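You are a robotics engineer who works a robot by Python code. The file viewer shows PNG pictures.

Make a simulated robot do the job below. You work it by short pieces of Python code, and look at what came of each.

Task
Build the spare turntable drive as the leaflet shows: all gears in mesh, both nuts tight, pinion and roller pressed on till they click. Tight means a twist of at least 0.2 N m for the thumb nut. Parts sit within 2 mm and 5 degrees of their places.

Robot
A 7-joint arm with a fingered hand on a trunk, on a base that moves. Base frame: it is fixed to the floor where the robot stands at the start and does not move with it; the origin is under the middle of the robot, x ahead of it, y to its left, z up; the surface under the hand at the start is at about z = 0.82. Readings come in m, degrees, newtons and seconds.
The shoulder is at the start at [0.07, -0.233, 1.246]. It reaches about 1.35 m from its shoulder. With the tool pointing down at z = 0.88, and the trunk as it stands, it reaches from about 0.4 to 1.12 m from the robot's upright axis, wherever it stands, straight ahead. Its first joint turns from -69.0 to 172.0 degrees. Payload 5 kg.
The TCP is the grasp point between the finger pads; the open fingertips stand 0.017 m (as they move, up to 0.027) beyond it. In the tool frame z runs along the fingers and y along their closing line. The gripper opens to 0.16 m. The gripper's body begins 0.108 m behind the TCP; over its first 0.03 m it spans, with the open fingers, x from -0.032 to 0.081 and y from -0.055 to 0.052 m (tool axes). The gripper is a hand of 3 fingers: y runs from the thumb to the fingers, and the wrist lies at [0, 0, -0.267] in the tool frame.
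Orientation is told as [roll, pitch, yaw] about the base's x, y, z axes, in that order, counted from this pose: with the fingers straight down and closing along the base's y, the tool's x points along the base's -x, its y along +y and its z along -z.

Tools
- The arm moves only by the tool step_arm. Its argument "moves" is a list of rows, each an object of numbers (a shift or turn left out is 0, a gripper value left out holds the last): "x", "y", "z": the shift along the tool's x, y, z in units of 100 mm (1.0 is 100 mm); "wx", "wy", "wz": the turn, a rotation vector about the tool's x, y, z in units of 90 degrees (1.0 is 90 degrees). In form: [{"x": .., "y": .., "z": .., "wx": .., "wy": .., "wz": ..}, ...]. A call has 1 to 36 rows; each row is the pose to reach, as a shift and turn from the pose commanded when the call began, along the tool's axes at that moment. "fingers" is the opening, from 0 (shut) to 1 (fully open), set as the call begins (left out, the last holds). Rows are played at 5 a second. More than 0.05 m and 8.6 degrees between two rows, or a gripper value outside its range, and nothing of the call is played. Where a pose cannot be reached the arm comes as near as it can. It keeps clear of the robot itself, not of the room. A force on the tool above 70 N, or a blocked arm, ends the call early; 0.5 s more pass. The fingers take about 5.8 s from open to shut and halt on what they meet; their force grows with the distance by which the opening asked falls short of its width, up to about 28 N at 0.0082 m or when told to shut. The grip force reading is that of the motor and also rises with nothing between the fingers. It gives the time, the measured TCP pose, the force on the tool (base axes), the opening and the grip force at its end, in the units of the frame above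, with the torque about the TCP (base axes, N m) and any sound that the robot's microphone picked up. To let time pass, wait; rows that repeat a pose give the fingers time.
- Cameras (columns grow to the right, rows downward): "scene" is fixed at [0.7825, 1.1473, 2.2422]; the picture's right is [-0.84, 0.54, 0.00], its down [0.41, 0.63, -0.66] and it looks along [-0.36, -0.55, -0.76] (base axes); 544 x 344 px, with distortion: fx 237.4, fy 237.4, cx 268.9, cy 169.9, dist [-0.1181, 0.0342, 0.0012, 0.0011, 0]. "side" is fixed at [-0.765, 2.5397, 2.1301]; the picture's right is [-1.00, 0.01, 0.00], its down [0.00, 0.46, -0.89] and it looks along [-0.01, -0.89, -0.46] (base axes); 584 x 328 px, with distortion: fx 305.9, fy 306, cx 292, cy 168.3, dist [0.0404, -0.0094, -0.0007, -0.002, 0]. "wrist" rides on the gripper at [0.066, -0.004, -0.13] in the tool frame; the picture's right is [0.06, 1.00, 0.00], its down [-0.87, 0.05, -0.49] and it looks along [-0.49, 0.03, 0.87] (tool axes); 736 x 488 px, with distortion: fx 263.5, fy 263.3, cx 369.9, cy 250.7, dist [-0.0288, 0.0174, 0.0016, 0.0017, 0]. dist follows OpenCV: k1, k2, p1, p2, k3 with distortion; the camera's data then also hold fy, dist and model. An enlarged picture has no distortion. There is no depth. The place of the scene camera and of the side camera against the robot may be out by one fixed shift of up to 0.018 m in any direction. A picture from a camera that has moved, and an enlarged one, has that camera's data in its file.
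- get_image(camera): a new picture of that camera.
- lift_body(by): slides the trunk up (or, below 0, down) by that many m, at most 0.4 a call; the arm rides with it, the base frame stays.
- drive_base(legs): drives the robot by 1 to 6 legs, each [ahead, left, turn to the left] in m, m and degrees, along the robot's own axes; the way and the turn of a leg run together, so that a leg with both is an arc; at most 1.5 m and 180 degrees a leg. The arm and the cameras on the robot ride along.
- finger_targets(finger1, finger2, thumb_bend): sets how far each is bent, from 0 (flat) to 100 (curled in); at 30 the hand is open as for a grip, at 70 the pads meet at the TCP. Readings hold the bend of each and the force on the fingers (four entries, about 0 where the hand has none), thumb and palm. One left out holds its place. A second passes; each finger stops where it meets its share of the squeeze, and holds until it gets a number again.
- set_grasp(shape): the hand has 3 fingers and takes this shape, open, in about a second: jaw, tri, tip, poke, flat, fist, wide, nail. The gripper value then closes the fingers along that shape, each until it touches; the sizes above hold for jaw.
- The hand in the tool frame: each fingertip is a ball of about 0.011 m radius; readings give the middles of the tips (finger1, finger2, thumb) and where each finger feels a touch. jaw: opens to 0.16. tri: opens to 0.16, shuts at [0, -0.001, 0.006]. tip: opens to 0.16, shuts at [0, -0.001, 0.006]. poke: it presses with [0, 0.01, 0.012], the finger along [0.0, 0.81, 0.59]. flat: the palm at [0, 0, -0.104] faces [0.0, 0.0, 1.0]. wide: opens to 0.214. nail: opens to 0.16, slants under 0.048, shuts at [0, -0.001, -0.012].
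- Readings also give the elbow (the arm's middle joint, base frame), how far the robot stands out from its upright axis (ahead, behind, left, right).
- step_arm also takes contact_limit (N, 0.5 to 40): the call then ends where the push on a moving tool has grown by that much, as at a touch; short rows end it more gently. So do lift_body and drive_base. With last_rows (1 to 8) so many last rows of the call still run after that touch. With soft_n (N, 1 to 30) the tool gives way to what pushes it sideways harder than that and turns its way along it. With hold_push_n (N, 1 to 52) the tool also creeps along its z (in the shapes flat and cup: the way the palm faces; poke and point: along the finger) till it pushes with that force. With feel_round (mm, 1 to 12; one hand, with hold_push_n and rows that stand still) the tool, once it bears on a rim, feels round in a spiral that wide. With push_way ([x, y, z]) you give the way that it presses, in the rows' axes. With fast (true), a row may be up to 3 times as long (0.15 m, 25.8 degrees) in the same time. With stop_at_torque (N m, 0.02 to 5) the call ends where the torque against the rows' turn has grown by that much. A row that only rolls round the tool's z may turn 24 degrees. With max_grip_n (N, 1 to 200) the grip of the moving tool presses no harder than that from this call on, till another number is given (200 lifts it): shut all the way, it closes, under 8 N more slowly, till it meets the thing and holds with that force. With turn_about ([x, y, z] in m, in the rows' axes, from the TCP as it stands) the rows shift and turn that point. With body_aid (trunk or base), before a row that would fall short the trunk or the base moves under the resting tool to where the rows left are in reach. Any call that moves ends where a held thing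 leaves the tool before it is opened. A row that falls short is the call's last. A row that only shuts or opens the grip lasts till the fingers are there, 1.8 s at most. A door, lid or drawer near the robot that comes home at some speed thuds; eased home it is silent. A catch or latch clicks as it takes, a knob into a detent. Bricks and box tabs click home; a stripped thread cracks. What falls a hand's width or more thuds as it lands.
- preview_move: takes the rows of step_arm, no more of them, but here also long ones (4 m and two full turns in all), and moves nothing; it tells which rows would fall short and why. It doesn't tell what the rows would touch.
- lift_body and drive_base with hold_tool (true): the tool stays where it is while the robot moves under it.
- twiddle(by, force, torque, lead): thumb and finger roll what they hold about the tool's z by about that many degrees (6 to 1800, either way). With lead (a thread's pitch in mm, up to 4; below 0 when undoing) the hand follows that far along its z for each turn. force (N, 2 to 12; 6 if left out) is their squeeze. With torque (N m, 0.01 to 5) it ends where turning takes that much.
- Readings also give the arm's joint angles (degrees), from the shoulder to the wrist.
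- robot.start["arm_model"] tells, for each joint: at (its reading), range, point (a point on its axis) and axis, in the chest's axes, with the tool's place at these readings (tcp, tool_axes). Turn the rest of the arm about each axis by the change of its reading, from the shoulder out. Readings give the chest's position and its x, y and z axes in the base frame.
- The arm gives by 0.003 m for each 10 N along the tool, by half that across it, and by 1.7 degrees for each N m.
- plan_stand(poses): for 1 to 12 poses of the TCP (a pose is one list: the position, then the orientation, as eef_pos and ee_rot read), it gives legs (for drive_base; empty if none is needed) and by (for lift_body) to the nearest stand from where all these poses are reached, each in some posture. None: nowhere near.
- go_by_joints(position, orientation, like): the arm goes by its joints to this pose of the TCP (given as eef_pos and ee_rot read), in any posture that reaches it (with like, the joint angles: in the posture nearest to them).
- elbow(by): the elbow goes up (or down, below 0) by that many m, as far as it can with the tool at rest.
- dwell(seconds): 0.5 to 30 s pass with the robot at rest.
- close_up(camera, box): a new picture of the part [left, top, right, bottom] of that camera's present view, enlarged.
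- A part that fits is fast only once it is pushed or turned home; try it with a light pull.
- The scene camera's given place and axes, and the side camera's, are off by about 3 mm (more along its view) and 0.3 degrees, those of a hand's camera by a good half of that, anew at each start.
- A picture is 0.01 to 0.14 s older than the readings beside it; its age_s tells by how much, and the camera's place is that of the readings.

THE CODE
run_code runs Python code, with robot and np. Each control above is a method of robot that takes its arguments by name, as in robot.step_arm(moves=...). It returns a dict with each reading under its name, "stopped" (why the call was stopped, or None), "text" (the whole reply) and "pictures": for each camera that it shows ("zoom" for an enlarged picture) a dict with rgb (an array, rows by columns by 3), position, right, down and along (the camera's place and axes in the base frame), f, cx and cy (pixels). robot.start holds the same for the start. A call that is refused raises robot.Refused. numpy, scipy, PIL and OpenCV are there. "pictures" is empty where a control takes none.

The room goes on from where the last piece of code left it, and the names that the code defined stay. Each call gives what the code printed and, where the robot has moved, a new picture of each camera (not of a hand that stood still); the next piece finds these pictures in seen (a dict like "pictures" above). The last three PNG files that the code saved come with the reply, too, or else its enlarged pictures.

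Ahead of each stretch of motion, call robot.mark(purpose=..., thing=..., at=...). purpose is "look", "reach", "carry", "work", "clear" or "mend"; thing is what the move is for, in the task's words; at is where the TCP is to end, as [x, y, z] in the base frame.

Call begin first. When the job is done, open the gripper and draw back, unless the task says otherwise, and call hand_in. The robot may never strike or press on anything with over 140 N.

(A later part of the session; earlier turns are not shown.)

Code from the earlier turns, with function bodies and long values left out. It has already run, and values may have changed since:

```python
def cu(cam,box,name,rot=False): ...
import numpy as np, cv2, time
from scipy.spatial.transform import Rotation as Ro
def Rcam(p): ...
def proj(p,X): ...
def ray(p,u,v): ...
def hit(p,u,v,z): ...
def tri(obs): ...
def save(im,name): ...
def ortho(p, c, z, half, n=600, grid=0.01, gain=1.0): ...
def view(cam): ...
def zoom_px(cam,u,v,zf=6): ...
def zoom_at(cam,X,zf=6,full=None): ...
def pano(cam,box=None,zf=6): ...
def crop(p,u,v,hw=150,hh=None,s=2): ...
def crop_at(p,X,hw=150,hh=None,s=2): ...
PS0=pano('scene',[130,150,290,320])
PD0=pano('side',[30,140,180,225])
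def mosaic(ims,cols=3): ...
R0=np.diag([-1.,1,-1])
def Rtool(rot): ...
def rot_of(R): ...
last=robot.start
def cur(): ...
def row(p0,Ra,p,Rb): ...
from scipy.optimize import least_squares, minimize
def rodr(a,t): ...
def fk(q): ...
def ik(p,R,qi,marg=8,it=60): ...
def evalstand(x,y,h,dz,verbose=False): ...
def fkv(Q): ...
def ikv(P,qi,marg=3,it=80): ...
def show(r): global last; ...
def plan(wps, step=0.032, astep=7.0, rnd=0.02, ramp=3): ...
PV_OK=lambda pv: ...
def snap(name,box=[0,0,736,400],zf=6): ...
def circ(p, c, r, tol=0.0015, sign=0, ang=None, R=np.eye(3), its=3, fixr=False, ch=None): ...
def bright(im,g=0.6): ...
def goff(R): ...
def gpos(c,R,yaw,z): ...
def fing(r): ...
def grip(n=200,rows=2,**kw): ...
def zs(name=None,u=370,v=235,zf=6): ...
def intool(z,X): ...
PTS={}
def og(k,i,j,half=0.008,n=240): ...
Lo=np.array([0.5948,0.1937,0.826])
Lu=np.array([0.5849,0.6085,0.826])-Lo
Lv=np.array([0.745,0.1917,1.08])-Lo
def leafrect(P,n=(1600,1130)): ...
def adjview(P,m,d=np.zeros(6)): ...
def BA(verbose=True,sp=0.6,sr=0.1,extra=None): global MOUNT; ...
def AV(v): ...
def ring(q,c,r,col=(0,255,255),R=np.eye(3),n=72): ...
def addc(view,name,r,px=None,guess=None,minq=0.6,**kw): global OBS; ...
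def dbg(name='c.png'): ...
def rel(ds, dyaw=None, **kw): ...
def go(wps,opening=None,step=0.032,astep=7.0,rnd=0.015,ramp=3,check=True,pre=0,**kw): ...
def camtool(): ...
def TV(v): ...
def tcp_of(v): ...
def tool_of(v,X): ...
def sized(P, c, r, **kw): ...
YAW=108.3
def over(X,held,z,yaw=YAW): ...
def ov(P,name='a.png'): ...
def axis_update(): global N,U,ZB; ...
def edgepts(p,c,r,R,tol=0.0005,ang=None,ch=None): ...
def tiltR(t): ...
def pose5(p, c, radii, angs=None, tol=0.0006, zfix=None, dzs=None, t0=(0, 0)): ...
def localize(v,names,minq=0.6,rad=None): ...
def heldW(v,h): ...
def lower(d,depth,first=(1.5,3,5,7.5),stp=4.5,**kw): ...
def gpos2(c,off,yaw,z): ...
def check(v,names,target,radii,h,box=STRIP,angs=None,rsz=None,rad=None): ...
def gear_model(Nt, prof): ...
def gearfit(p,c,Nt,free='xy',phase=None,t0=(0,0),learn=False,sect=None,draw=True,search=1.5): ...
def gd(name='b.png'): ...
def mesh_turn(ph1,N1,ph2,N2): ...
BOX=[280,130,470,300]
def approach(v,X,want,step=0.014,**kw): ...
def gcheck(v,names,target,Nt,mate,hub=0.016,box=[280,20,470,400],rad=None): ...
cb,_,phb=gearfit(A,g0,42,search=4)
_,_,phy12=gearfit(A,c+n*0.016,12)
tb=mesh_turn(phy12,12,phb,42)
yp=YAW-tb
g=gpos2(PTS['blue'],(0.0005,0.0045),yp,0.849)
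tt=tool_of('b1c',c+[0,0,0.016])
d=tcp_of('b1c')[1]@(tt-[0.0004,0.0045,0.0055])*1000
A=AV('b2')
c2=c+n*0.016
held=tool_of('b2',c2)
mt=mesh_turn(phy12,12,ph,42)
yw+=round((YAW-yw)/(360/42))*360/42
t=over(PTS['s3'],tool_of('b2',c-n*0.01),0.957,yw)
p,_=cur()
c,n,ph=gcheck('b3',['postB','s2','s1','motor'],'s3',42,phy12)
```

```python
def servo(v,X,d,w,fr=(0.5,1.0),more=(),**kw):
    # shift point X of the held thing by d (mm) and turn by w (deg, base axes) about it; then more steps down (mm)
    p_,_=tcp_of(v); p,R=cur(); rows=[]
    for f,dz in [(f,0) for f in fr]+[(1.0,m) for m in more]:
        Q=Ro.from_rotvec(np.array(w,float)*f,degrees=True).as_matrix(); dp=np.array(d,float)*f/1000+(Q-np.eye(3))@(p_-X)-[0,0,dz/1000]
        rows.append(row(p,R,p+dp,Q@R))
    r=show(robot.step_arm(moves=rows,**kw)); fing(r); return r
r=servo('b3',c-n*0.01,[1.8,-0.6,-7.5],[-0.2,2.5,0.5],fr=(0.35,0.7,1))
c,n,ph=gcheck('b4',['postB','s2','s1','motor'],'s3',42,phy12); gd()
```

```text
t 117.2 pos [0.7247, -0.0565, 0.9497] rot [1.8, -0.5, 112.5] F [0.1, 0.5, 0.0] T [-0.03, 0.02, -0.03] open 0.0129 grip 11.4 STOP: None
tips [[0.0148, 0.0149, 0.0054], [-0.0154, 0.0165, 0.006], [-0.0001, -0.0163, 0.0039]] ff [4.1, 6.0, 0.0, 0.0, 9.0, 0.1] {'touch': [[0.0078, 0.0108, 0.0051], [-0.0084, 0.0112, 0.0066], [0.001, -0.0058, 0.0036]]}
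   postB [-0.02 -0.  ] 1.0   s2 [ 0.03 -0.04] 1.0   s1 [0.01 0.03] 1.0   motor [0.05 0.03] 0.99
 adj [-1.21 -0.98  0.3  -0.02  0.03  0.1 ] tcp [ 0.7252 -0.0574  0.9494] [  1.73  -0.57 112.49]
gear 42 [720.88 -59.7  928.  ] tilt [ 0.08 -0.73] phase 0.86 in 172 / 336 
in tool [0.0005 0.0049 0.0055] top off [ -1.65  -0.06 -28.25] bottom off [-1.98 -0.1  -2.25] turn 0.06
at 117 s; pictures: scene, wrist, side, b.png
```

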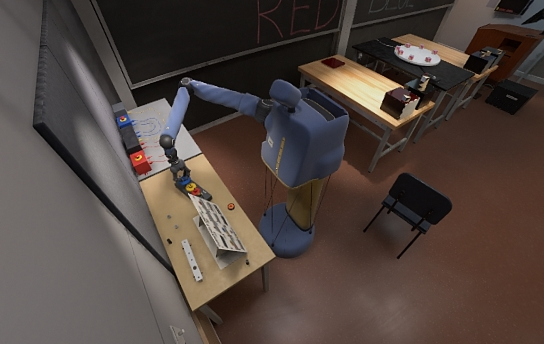

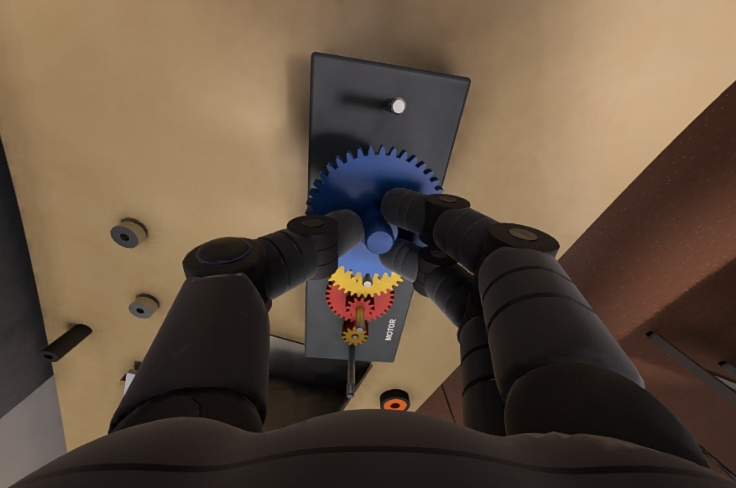

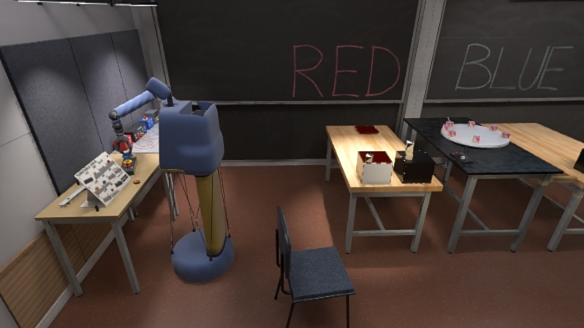

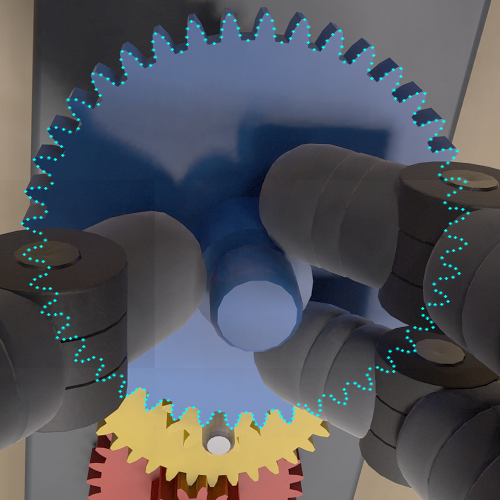

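```python
r=rel([[-1.5,0,-z] for z in (0.4,1.2,2.5,4,6,8,10)],contact_limit=4)
c,n,ph=gcheck('b5',['postB','s2','s1','motor'],'s3',42,phy12); gd()
```

```text
t 119.1 pos [0.7251, -0.0576, 0.9408] rot [1.7, -0.5, 112.5] F [-1.9, 0.4, -0.6] T [0.05, -0.02, -0.01] open 0.0128 grip 12.2 STOP: None
tips [[0.0148, 0.0149, 0.0054], [-0.0151, 0.0161, 0.0059], [-0.0001, -0.0163, 0.0039]] ff [4.1, 6.9, 0.0, 0.0, 8.6, 0.1] {'touch': [[0.0079, 0.0104, 0.0051], [-0.0094, 0.0106, 0.0061], [0.0016, -0.0067, 0.0047]]}
   postB [-0.02  0.  ] 1.0   s2 [ 0.02 -0.03] 1.0   s1 [0.01 0.02] 1.0   motor [ 0.03 -0.02] 1.0
 adj [ 0.05 -0.89  0.91  0.01  0.01  0.06] tcp [ 0.7243 -0.0579  0.94  ] [  1.72  -0.54 112.5 ]
gear 42 [719.51 -60.12 918.62] tilt [0.31 0.62] phase 0.84 in 183 / 336 
in tool [0.0004 0.005  0.0055] top off [ -0.66   0.42 -18.86] bottom off [-0.38  0.27  7.13] turn 0.08
at 119 s; pictures: scene, wrist, side, b.png
```

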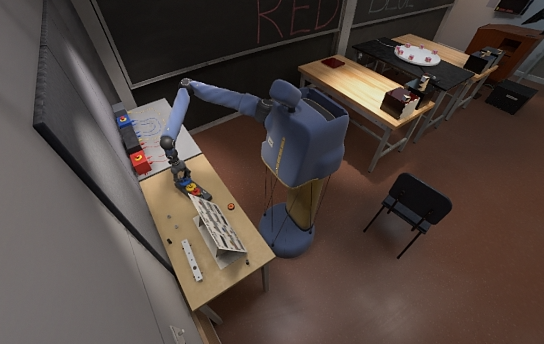

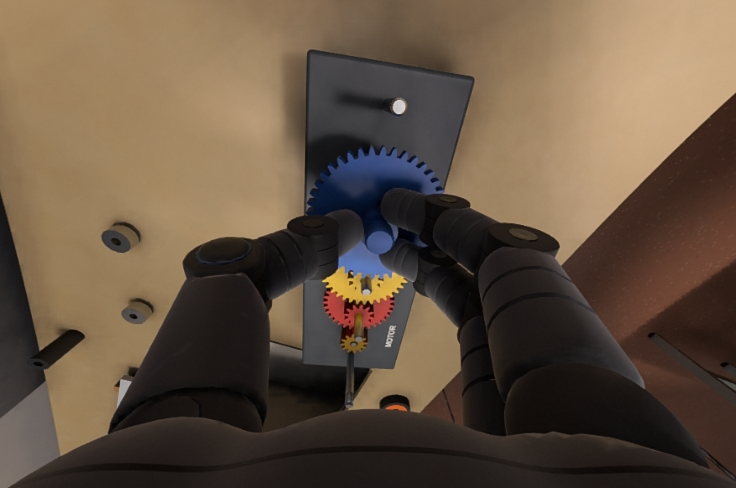

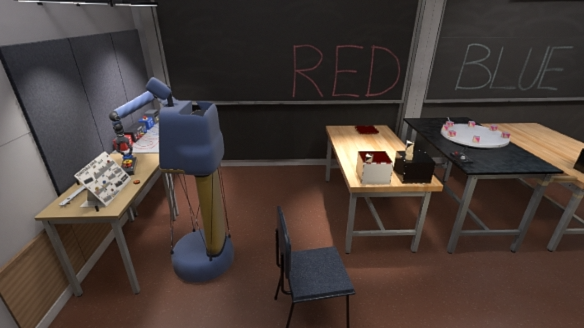

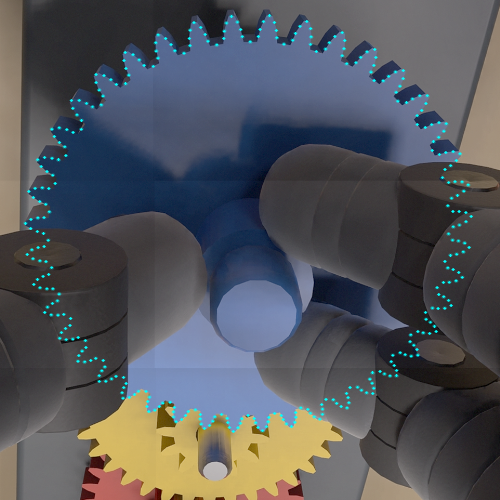

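```python
r=rel([[-0.7,0.3,-z] for z in (1.5,3,5,8,12,15,16.8)],contact_limit=6)
c,n,ph=gcheck('b6',['postB','s2','s1','motor'],'s3',42,phy12); gd()
```

```text
t 120.8 pos [0.724, -0.0567, 0.9237] rot [1.8, -0.4, 112.5] F [2.0, -1.6, 2.2] T [0.0, -0.03, 0.0] open 0.0116 grip 12.1 STOP: None
tips [[0.0148, 0.0149, 0.0054], [-0.0145, 0.0162, 0.0056], [-0.0001, -0.0163, 0.0039]] ff [4.6, 6.0, 0.1, 0.0, 10.4, 0.1] {'touch': [[0.0084, 0.0095, 0.005], [-0.0091, 0.0103, 0.0048], [0.0015, -0.0081, 0.0065]]}
   postB [-0.01  0.  ] 1.0   s2 [0.01 0.  ] 0.96   s1 [-0.02  0.08] 0.99   motor [-0.06 -0.  ] 0.91
 adj [ 0.26 -1.13  0.33 -0.01 -0.    0.02] tcp [ 0.7231 -0.0571  0.9233] [  1.8   -0.44 112.5 ]
gear 42 [718.83 -59.69 901.97] tilt [-0.51  0.21] phase 7.98 in 173 / 336 
in tool [0.0007 0.0046 0.0055] top off [ 0.13 -0.24 -2.22] bottom off [ 0.23 -0.01 23.78] turn 1.51
at 121 s; pictures: scene, wrist, side, b.png
```

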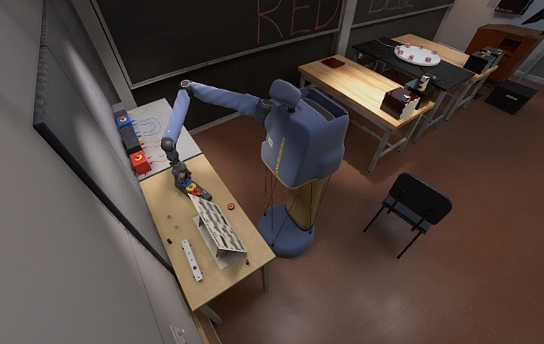

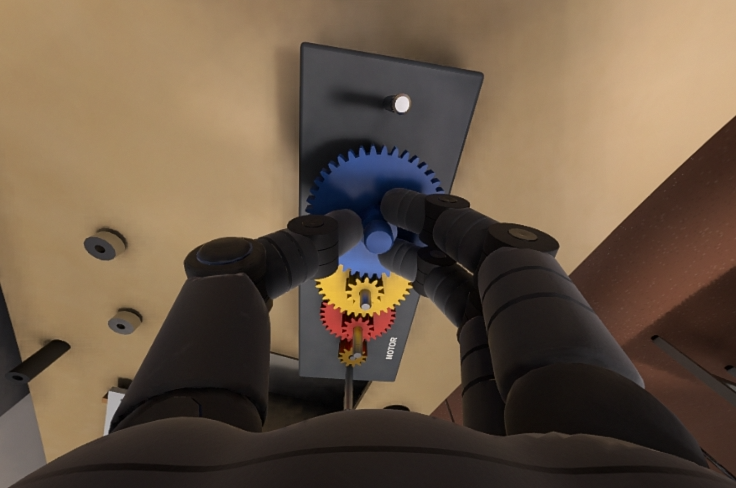

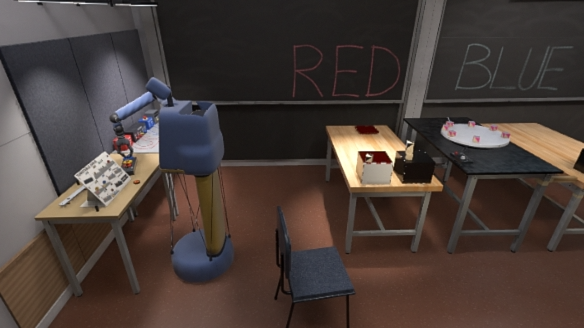

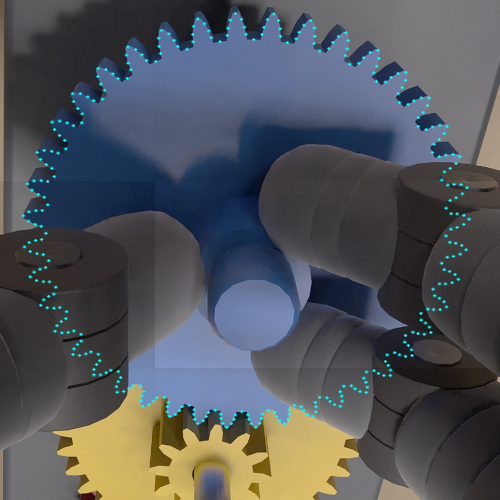

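```python
# calibrate the fixed cameras on known points
def fitcam(P,ob):
    def mk(d):
        Q=dict(P); Q['position']=P['position']+d[:3]/1000; Q['right'],Q['down'],Q['along']=(Ro.from_rotvec(d[3:],degrees=True).as_matrix()@Rcam(P)).T; return Q
    f=least_squares(lambda d:np.r_[d/np.array([10,10,10,.3,.3,.3]),np.concatenate([proj(mk(d),PTS[k])-uv for k,uv in ob.items()])/0.7],np.zeros(6))
    print(f.x.round(2),np.abs(f.fun[6:]).max()); return f.x
dS=fitcam(PS0,dict(postA=(508,273),motor=(493,276),s1=(462,240),s2=(436,220),s3=(406,198),postB=(372,169),pinion=(754,472),white=(826,653),sleeve1=(782,686),roller=(687,351),sleeve2=(293,565),h1=(398,576),h2=(423,645),nut1=(299,416),nut2=(345,477)))
dD=fitcam(PD0,dict(postA=(555,143),s3=(571,99),postB=(575,76),pinion=(556,309),white=(450,404),sleeve1=(390,392),roller=(623,246),sleeve2=(280,241),green=(703,140),red=(724,108)))
def fixcam(P,d):
    Q=dict(P); Q['position']=P['position']+d[:3]/1000; Q['right'],Q['down'],Q['along']=(Ro.from_rotvec(d[3:],degrees=True).as_matrix()@Rcam(P)).T; return Q
AS=fixcam(PS0,dS); AD=fixcam(PD0,dD)
ZT=0.8176
print('table far edge',hit(AS,431,1021,ZT),hit(AS,108,207,ZT))
for k,uv in dict(h3=(439,687),h4=(457,737),h5=(480,798),c1=(376,573),c2=(411,556),c3=(466,822),c4=(505,803)).items(): print(k,hit(AS,*uv,0.8376))
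qs=crop(AS,200,600,200,250,2); qs['rgb']=bright(qs['rgb'],0.45); qd=crop(AD,170,180,170,180,2.5); qd['rgb']=bright(qd['rgb'],0.45)
save(mosaic([qs['rgb'],qd['rgb']],2),'a.png')
```

```text
[-2.03 16.99  4.12 -0.33  0.   -0.02] 3.2511932190833805
[ -5.85  14.39 -12.78  -0.07  -0.13  -0.11] 1.8643004204139808
table far edge [1.0091 0.7386 0.8176] [ 1.0398 -0.3459  0.8176]
h3 [0.8997 0.4778 0.8376]
h4 [0.9021 0.5328 0.8376]
h5 [0.9042 0.5972 0.8376]
c1 [0.9127 0.3299 0.8376]
c2 [0.8759 0.3317 0.8376]
c3 [0.9229 0.6101 0.8376]
c4 [0.8863 0.6141 0.8376]
at 121 s; pictures: a.png
```

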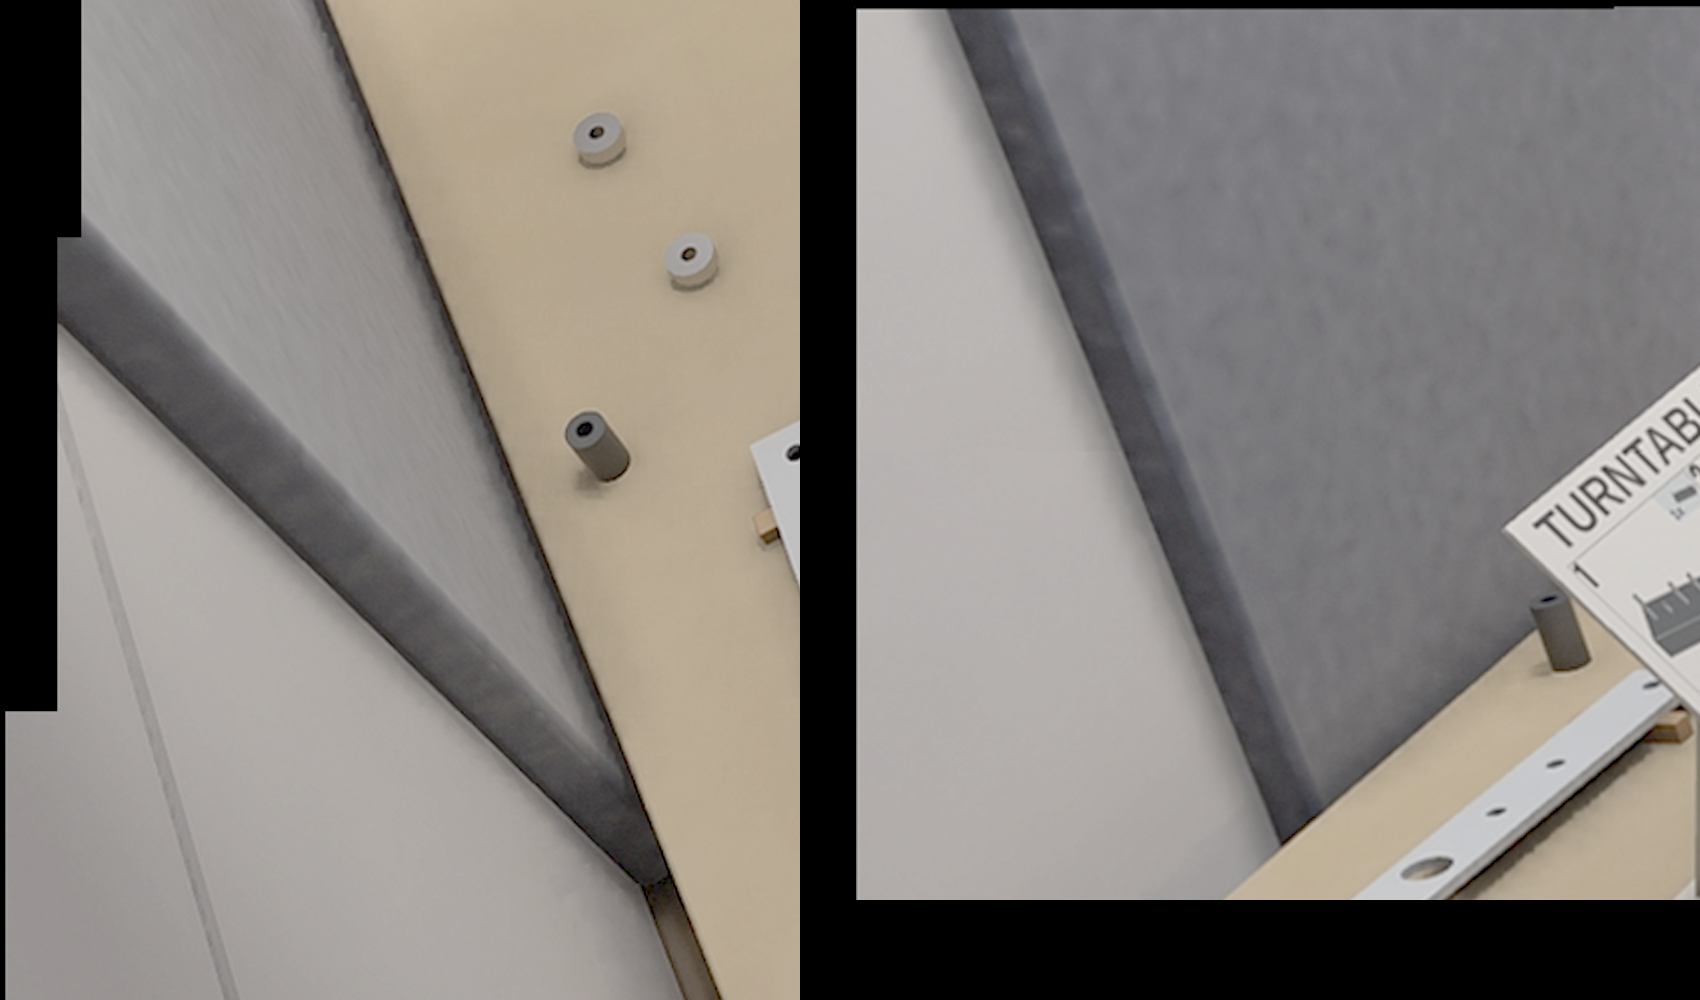

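```python
def vline(a,b):
    da=ray(*a)[:2]; db=ray(*b)[:2]; s=np.linalg.solve(np.c_[da,-db],b[0]['position'][:2]-a[0]['position'][:2]); return a[0]['position'][:2]+s[0]*da
print('front',vline((qs,290,435),(qd,1135-800,320)),vline((qs,85,212),(qd,1012-800,12)))
print('wall',vline((qs,60,325),(qd,947-800,12)))
z=zoom_at('side',cur()[0]+[0,0,0.2],4); z=fixcam(z,dD); q=crop(z,292,164,150,164,3); q['rgb']=bright(q['rgb'],0.5)
z2_=fixcam(zoom_at('scene',cur()[0]+[0,0,0.2],4),dS); q2=crop(z2_,272,172,150,164,3); q2['rgb']=bright(q2['rgb'],0.5)
p_,R_=cur()
for Q in (q,q2):
  for zz in np.arange(0,-0.41,-0.05):
    for xx in (-0.06,-0.03,0):
        u,v=proj(Q,p_+R_@[xx,0,zz]); cv2.circle(Q['rgb'],(int(u),int(v)),2,(0,255,255) if xx==0 else (255,255,0),-1)
# start pose, seen from the left
q3=crop_at(AS,[0.6175,0.317,1.3],150,160,3); q3['rgb']=bright(q3['rgb'],0.5)
for zz in np.arange(0,-0.41,-0.05):
    for xx in (-0.06,-0.03,0):
        u,v=proj(q3,np.array([0.6175,0.3185,1.146])+R0@[xx,0,zz]); cv2.circle(q3['rgb'],(int(u),int(v)),2,(0,255,255) if xx==0 else (255,255,0),-1)
save(mosaic([q['rgb'],q3['rgb']],2),'a.png')
```

```text
front [1.0513 0.3721] [1.047 0.379]
wall [1.0805 0.3778]
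at 121 s; pictures: a.png
```

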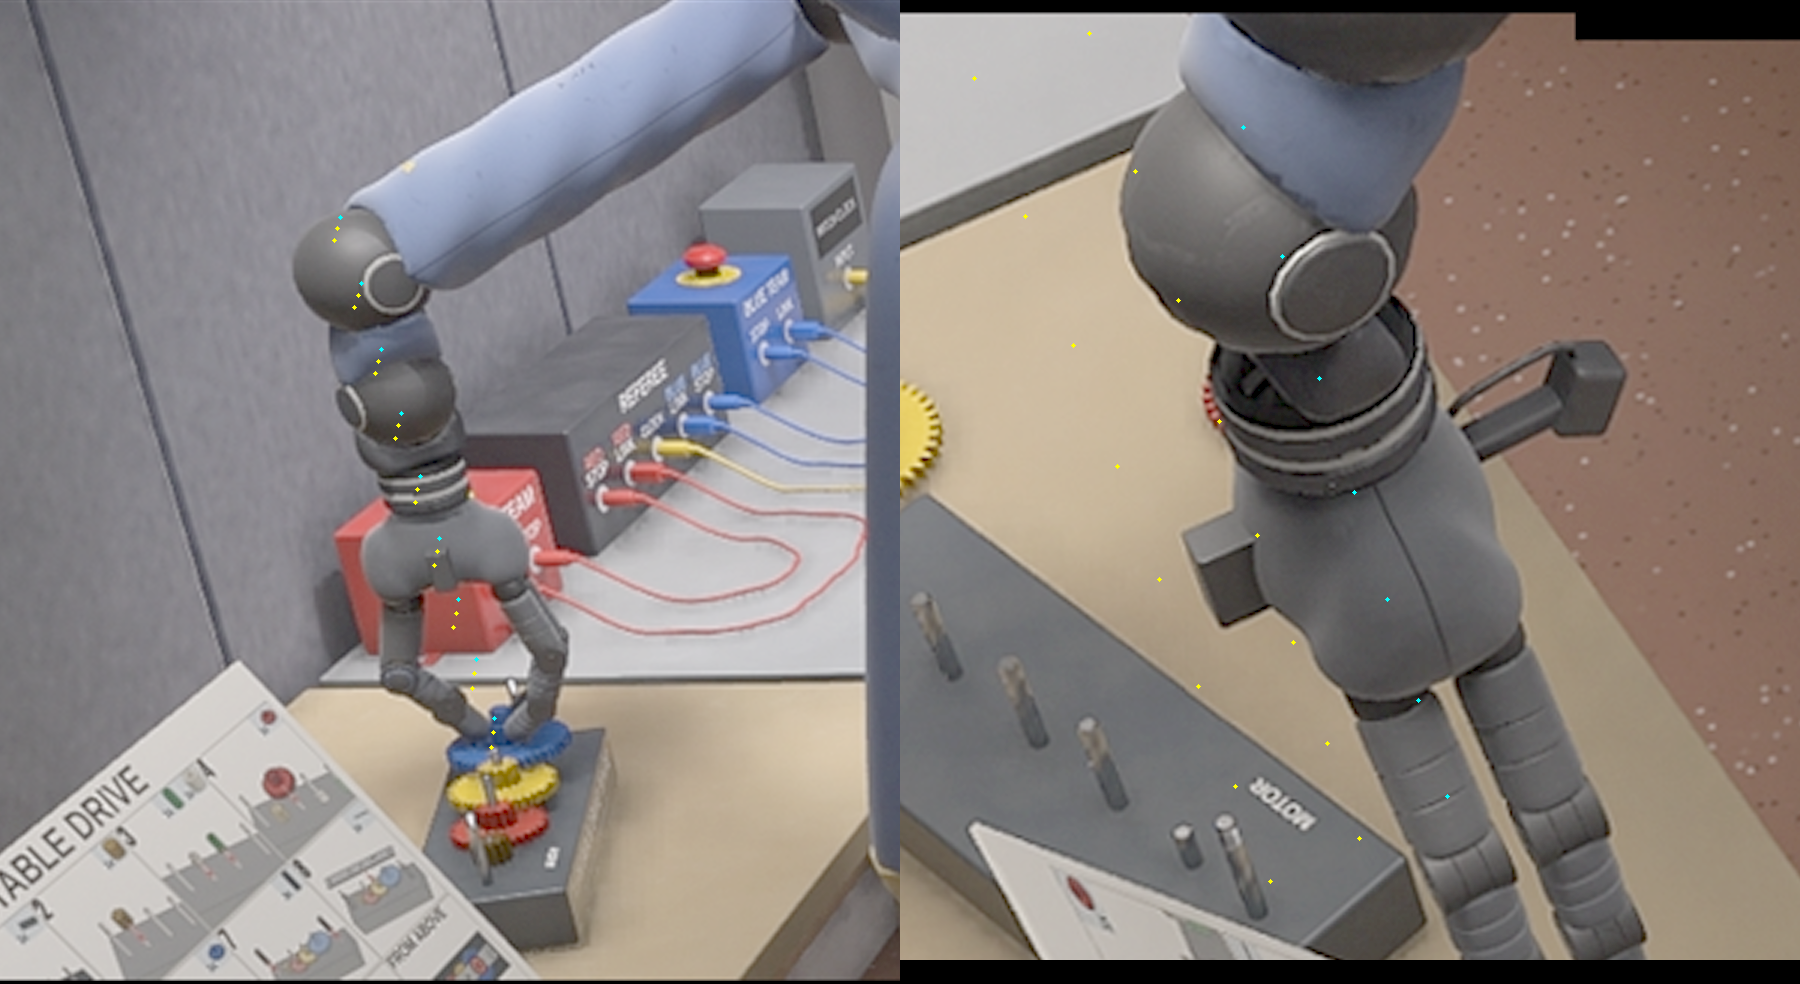

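```python
robot.mark(purpose='clear',thing='blue gear',at=[0.724,-0.057,0.97])
r=rel([[0.4,-0.3,0.8]],opening=0.034)
g=gpos2(PTS['sleeve2'],(0.0005,0.0045),2,0.859)
robot.mark(purpose='reach',thing='black sleeve',at=g.tolist())
p,_=cur()
r=go([([p[0],p[1],0.985],None),([0.90,0.10,0.975],30),([0.955,0.25,0.94],2),([g[0]-0.008,g[1],0.90],2)],ramp=4)
P=snap('k1'); ov(P)
A=AV('k1'); c_,rr,q_=circ(A,PTS['sleeve2'],0.01,tol=0.003,its=5); print(c_,rr,q_); cc,nn=pose5(A,c_,[0.00997,0.0044]); print(tool_of('k1',cc))
```

```text
t 122.0 pos [0.7241, -0.0571, 0.9241] rot [1.8, -0.5, 112.5] F [0.0, 0.1, -0.5] T [0.0, 0.03, 0.02] open 0.0355 grip 0.2 STOP: None
tips [[0.0152, 0.0283, 0.0065], [-0.0148, 0.027, 0.0067], [-0.0003, -0.0289, 0.0052]] ff [0.0, 0.0, 0.0, 0.1, 0.1, 0.0] {}
t 126.9 pos [0.9697, 0.2841, 0.8983] rot [-0.1, 0.5, 2.0] F [-0.5, -0.4, -0.6] T [-0.01, -0.04, -0.01] open 0.0355 grip 0.0 STOP: None
tips [[0.0152, 0.0283, 0.0065], [-0.0148, 0.027, 0.0067], [-0.0003, -0.0289, 0.0052]] ff [0.0, 0.1, 0.1, 0.1, 0.0, 0.0] {}
[0.9778 0.2889 0.8599] 0.009961867889604617 0.9833333333333333
pose5 [0.9778 0.2889 0.8599] tilt [0.13 0.15] d [19.94  8.84] in 0.99
[-0.0082  0.0035  0.0377]
at 127 s; pictures: scene, wrist, side, a.png
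```

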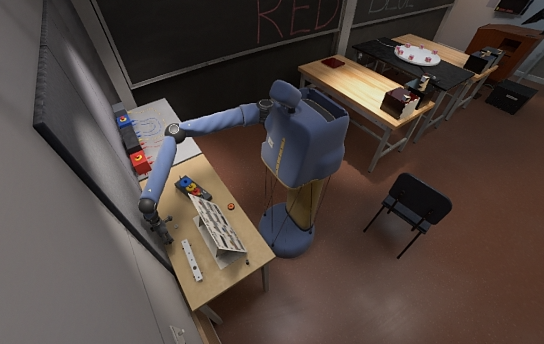

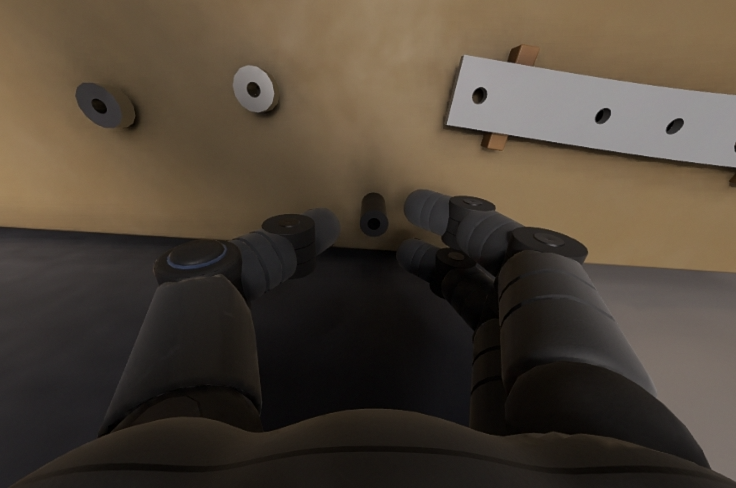

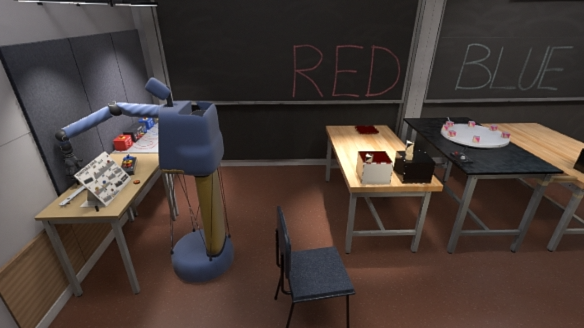

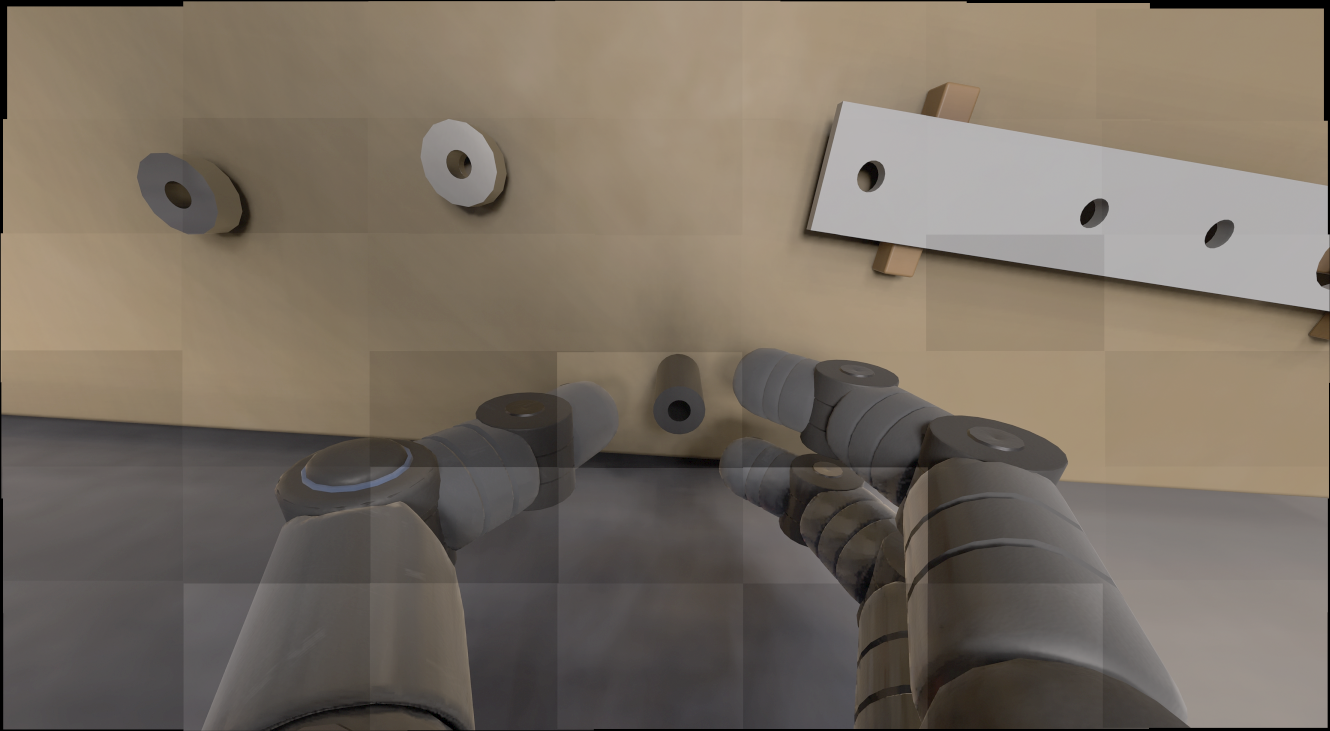

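```python
r=approach('k1',cc,[0.4,4.5,1.0],step=0.015)
def settle_grip(v,c0,radii,want,n,thr=1.3):
    z=zs(v); A=AV(v); c_,rr,q_=circ(A,c0,radii[0],tol=0.003,its=5); cc,nn=pose5(A,c_,radii); tt=tool_of(v,cc); print(tt)
    d=tcp_of(v)[1]@(tt-np.array(want)/1000)*1000; print('residual',d)
    r=rel([d*0.8]*9,opening=0.0,max_grip_n=n) if np.linalg.norm(d)>thr else grip(n,5)
    z=zs(v+'g'); A=AV(v+'g'); c_,rr,q_=circ(A,cc,radii[-1],tol=0.0025,its=5); cc,nn=pose5(A,c_,radii); tt=tool_of(v+'g',cc); print(tt); save(bright(z['rgb'],0.5),'a.png')
    return tt
held=settle_grip('k2',cc,[0.00997,0.0044],[0.4,4.5,1.0],9)
```

```text
shift [  8.3405  -0.7643 -36.7379]
t 128.1 pos [0.9786, 0.2818, 0.8613] rot [-0.1, 0.5, 2.0] F [0.5, -1.1, -0.5] T [0.04, 0.0, -0.02] open 0.0355 grip 0.1 STOP: None
tips [[0.0152, 0.0283, 0.0065], [-0.0148, 0.027, 0.0067], [-0.0003, -0.0289, 0.0052]] ff [0.1, 0.0, 0.1, 0.0, 0.0, 0.0] {'the forearm leant on something, up to 13 N': ''}
pose5 [0.98   0.289  0.8598] tilt [0.08 0.14] d [19.94  8.84] in 0.98
[0.0003 0.0059 0.0014]
residual [ 0.0796  1.3856 -0.371 ]
t 130.0 pos [0.9794, 0.2833, 0.8616] rot [-0.1, 0.4, 2.0] F [0.2, -1.1, 0.1] T [-0.05, -0.04, -0.01] open 0.0098 grip 9.4 STOP: None
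tips [[0.0151, 0.0146, 0.0049], [-0.0149, 0.0137, 0.0062], [0.0002, -0.0138, 0.0043]] ff [3.1, 3.6, 0.0, 0.1, 7.1, 0.0] {'mean force': [0.1, 0.05, 0.27], 'touch': [[0.0089, 0.0092, 0.0048], [-0.0091, 0.0086, 0.0062], [-0.0001, -0.0043, 0.0038]], 'the forearm leant on something, up to 20 N': ''}
pose5 [0.9796 0.2885 0.8606] tilt [-2.28  1.24] d [19.94  8.84] in 0.88
[0.0014 0.0052 0.0004]
at 130 s; pictures: scene, wrist, side, a.png
```

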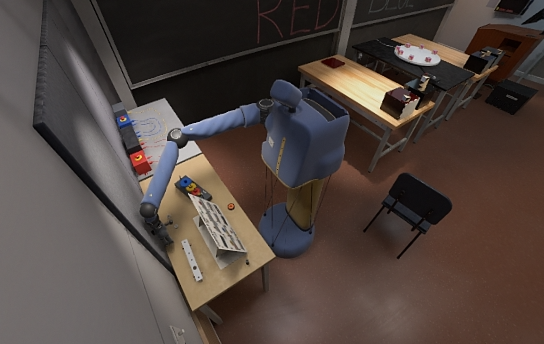

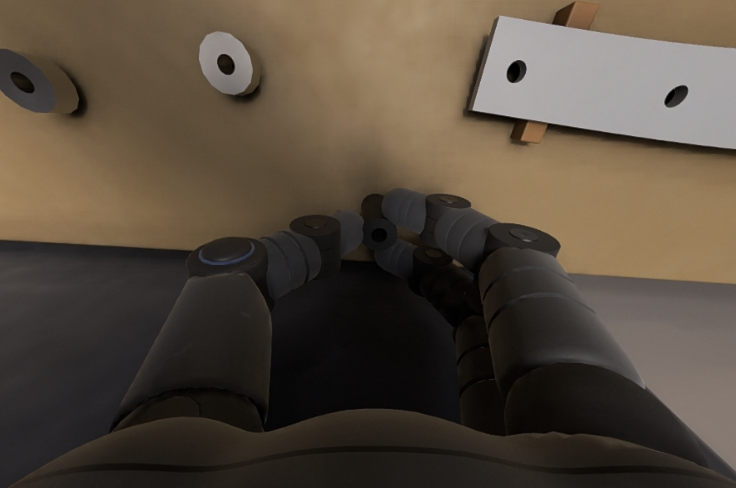

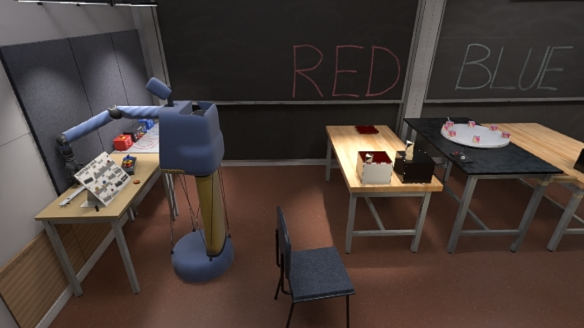

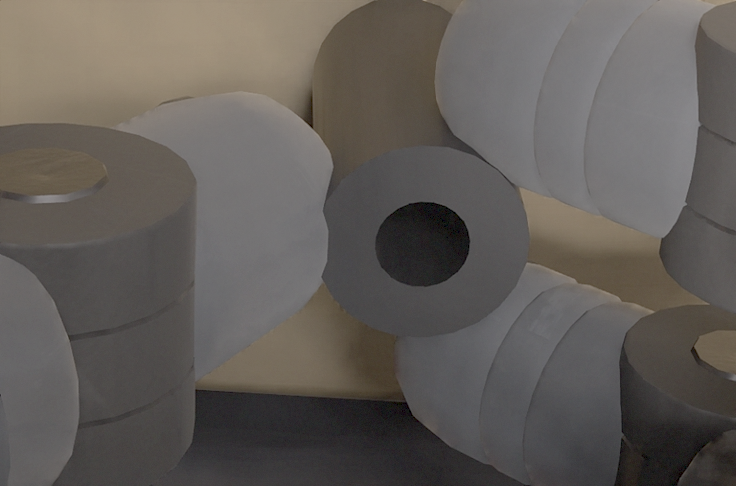

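```python
print(last['text'])
def joints_world(r=None):
    r=r or last; x,R,pts,ax=fk(np.array(r['joint angles'])); C=np.array(r['chest axes']).T; c=np.array(r['chest position']); return pts@C.T+c,ax@C.T,C@x+c
print(*joints_world(),sep='\n')
z=fixcam(zoom_at('side',[0.9,0.25,1.12],4),dD); z2_=fixcam(zoom_at('scene',[0.9,0.25,1.12],4),dS)
save(bright(cv2.resize(z['rgb'],None,fx=2,fy=2,interpolation=cv2.INTER_CUBIC),0.5),'a.png'); save(bright(cv2.resize(z2_['rgb'],None,fx=2,fy=2,interpolation=cv2.INTER_CUBIC),0.5),'b.png')
```

```text
time: 130.0
eef_pos: [0.9794, 0.2833, 0.8616]
ee_rot: [-0.1, 0.4, 2.0]
contact_force: [0.2, -1.1, 0.1]
mean force: [0.1, 0.05, 0.27]
wrist_torque: [-0.05, -0.04, -0.01]
opening: 0.0098
gripper_force: 9.4
shape: tip
bend: [68.0, 69.0, 68.0]
finger forces: [3.1, 3.6, 0.0, 0.1, 7.1, 0.0]
fingertips: [[0.0151, 0.0146, 0.0049], [-0.0149, 0.0137, 0.0062], [0.0002, -0.0138, 0.0043]]
touch: [[0.0089, 0.0092, 0.0048], [-0.0091, 0.0086, 0.0062], [-0.0001, -0.0043, 0.0038]]
joint angles: [91.5, 10.1, -114.7, 61.4, -69.3, 12.8, 51.0]
elbow: [0.6645, 0.0233, 1.3615]
joints allow a turn about the tool's z of: [130.0, -240.0]
the forearm leant on something, up to 20 N
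trunk travel left (down, up): [-0.755, 0.185]
robot x, y, heading: [0.0392, 0.3272, -0.3]
stands out: [1.0, 0.28, 0.28, 0.403]
chest position: [0.0441, 0.3232, 1.3636]
chest axes: [[1.0, -0.0064, -0.0029], [0.0064, 1.0, 0.0032], [0.0029, -0.0033, 1.0]]
[[0.1077 0.1779 1.3638]
 [0.1071 0.0899 1.3636]
 [0.2728 0.0593 1.3681]
 [0.6658 0.0216 1.3631]
 [0.9604 0.2957 1.2238]
 [0.9768 0.283  1.132 ]
 [0.9767 0.2829 1.077 ]]
[[-0.0064 -1.     -0.0029]
 [ 0.0276  0.0029 -0.9996]
 [ 0.983  -0.1817  0.0267]
 [ 0.0508  0.4083  0.9114]
 [ 0.7786 -0.5878  0.2199]
 [ 0.603   0.7977 -0.0031]
 [-0.0032 -0.0014 -1.    ]]
[0.9759 0.2826 0.8653]
at 130 s; pictures: a.png, b.png
```

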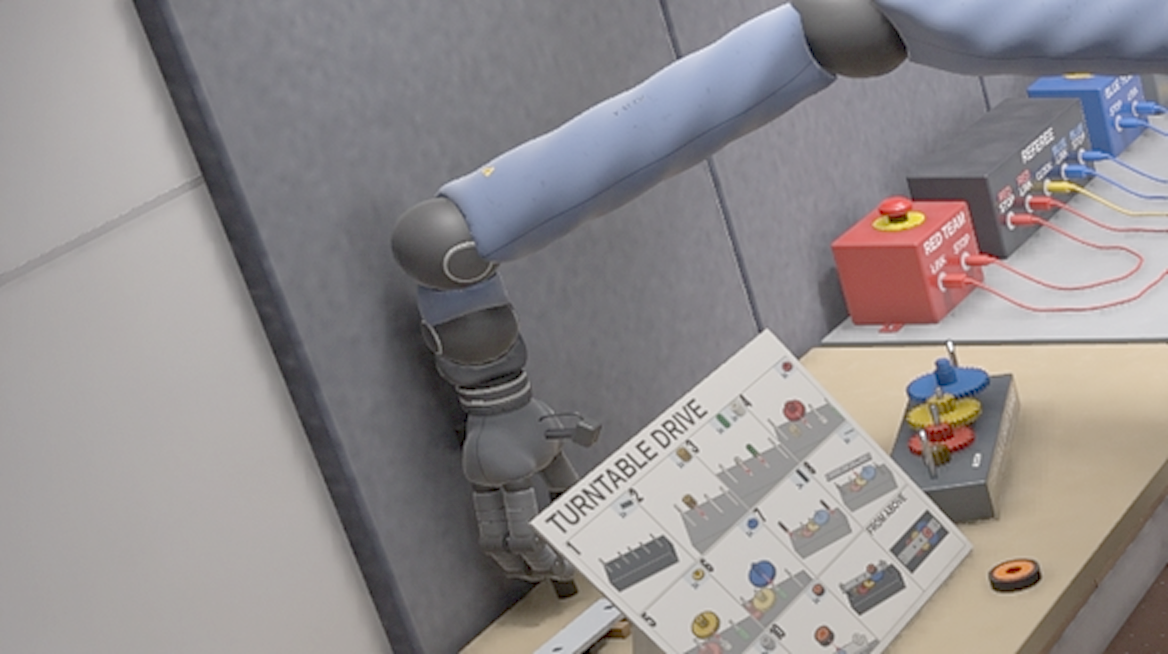

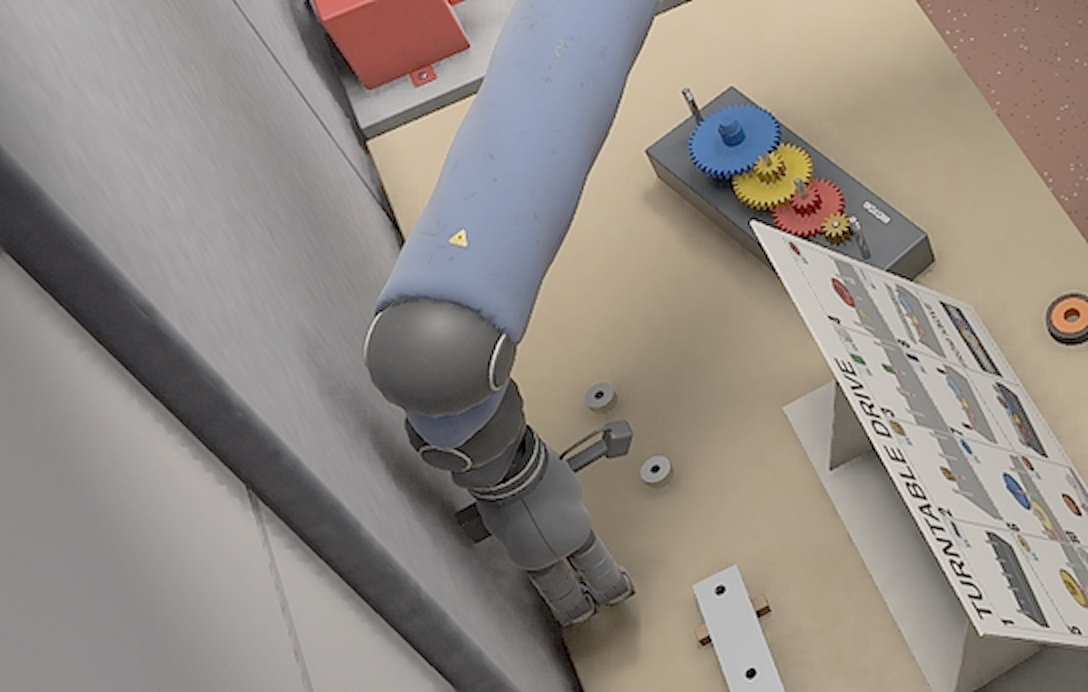

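```python
FP=np.array([PTS[k] for k in PTS if k[0]=='f']); fc=FP.mean(0); fn=np.linalg.svd(FP-fc)[2][2]; print('leaflet plane',fc,fn)
def handpts(op=0.04):
    L=[]; e=op/2
    for x in (-0.015,0.015):
        for y,z in ((e+0.011,0.006),(e+0.03,-0.012),(0.055+e*0.6,-0.042),(0.05+e*0.3,-0.07),(0.04,-0.1)): L+=[[x,y,z,0.016],[0,-y,z,0.017]]
    L+=[[0,0.03,-0.13,0.036],[0,-0.03,-0.13,0.036],[-0.04,0,-0.125,0.02],[0.066,0,-0.13,0.02],[0.09,0,-0.15,0.022],[0,0,-0.2,0.045],[0,0,-0.27,0.055],[0,0,-0.36,0.07]]
    return np.array(L)
def clearance(Y,op=0.04,extra=()):
    H=np.array(list(handpts(op))+list(extra)); best=(9,);wall=9
    eu=Lu/np.linalg.norm(Lu); ev=Lv/np.linalg.norm(Lv)
    for i,y in enumerate(Y):
        X=y[:3]+H[:,:3]@Rtool(y[3:]).T
        a=np.clip((X-Lo)@eu,-0.003,0.42); b=np.clip((X-Lo)@ev,-0.005,0.30); d=np.linalg.norm(X-(Lo+a[:,None]*eu+b[:,None]*ev),axis=1)-H[:,3]
        if d.min()<best[0]: best=(round(d.min(),3),i,H[d.argmin()])
        wall=min(wall,(1.025-X[:,0]-H[:,3]).min())
    print('leaflet clearance',best,'wall',round(wall,3))
    return best[0]
p,_=cur(); t=over(PTS['postA'],held,0.980)
wps=[(p+[-0.014,0,0.014],2),([0.935,0.24,0.935],None),([0.87,0.08,0.99],60),([0.75,0.07,1.005],95),([t[0]+0.003,t[1]-0.003,1.005],YAW),(t,YAW)]
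rows,Y=plan(wps,rnd=0.008,ramp=4); print(Y[:4]); assert clearance(Y,0.01)>0.015
robot.mark(purpose='carry',thing='black sleeve',at=[t[0],t[1],0.91])
r=go(wps,rnd=0.008,ramp=4)
P=snap('k3'); ov(P); A=localize('k3',['s1','motor','s2'])
c_,rr,q_=circ(A,heldW('k3',held),0.0044,tol=0.0015,its=4); cc,nn=pose5(A,c_,[0.00997,0.0044]); bot=cc-nn*0.042; print(tool_of('k3',cc),PTS['postA']-cc,PTS['postA']-bot)
q=crop_at(A,cc-nn*0.02,200,220,2); q['rgb']=bright(q['rgb'],0.45); ring(q,cc,0.01); ring(q,bot,0.01,(255,255,0)); save(q['rgb'],'b.png')
```

```text
leaflet plane [0.6185 0.4133 0.8759] [ 0.8661  0.0235 -0.4993]
[[ 0.9739  0.2832  0.8672 -0.0616  0.2463  2.0519]
 [ 0.9645  0.2804  0.8784 -0.0084  0.0336  3.1811]
 [ 0.9551  0.2687  0.8956 -0.      0.      7.9664]
 [ 0.9434  0.2519  0.9187  0.      0.     14.8311]]
leaflet clearance (np.float64(0.034), 20, array([ 0.   , -0.058, -0.042,  0.017])) wall -0.02
t 134.5 pos [0.6628, 0.1207, 0.9775] rot [-0.1, -0.3, 108.1] F [-0.2, -0.1, -0.9] T [0.01, 0.02, 0.02] open 0.0096 grip 8.8 STOP: None
tips [[0.0151, 0.0146, 0.0049], [-0.0149, 0.0137, 0.0062], [0.0002, -0.0138, 0.0043]] ff [3.1, 3.5, 0.0, 0.1, 6.9, 0.0] {'touch': [[0.0096, 0.0091, 0.0055], [-0.0091, 0.0076, 0.006], [0.0002, -0.0052, 0.0048]], 'the forearm leant on something, up to 21 N': ''}
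   s1 [-0.02 -0.02] 1.0   motor [0.02 0.03] 1.0   s2 [0.8 0.8] 0.33
 adj [ 0.18  0.83 -0.57  0.01  0.    0.01] tcp [0.6627 0.1206 0.9789] [ -0.27  -0.19 108.13]
pose5 [0.6582 0.1176 0.9785] tilt [-0.01 -2.09] d [19.94  8.81] in 0.9
[0.0014 0.0052 0.0003] [ 0.0022 -0.0005 -0.0508] [ 0.0007 -0.0005 -0.0088]
at 135 s; pictures: scene, wrist, side, a.png, b.png
```

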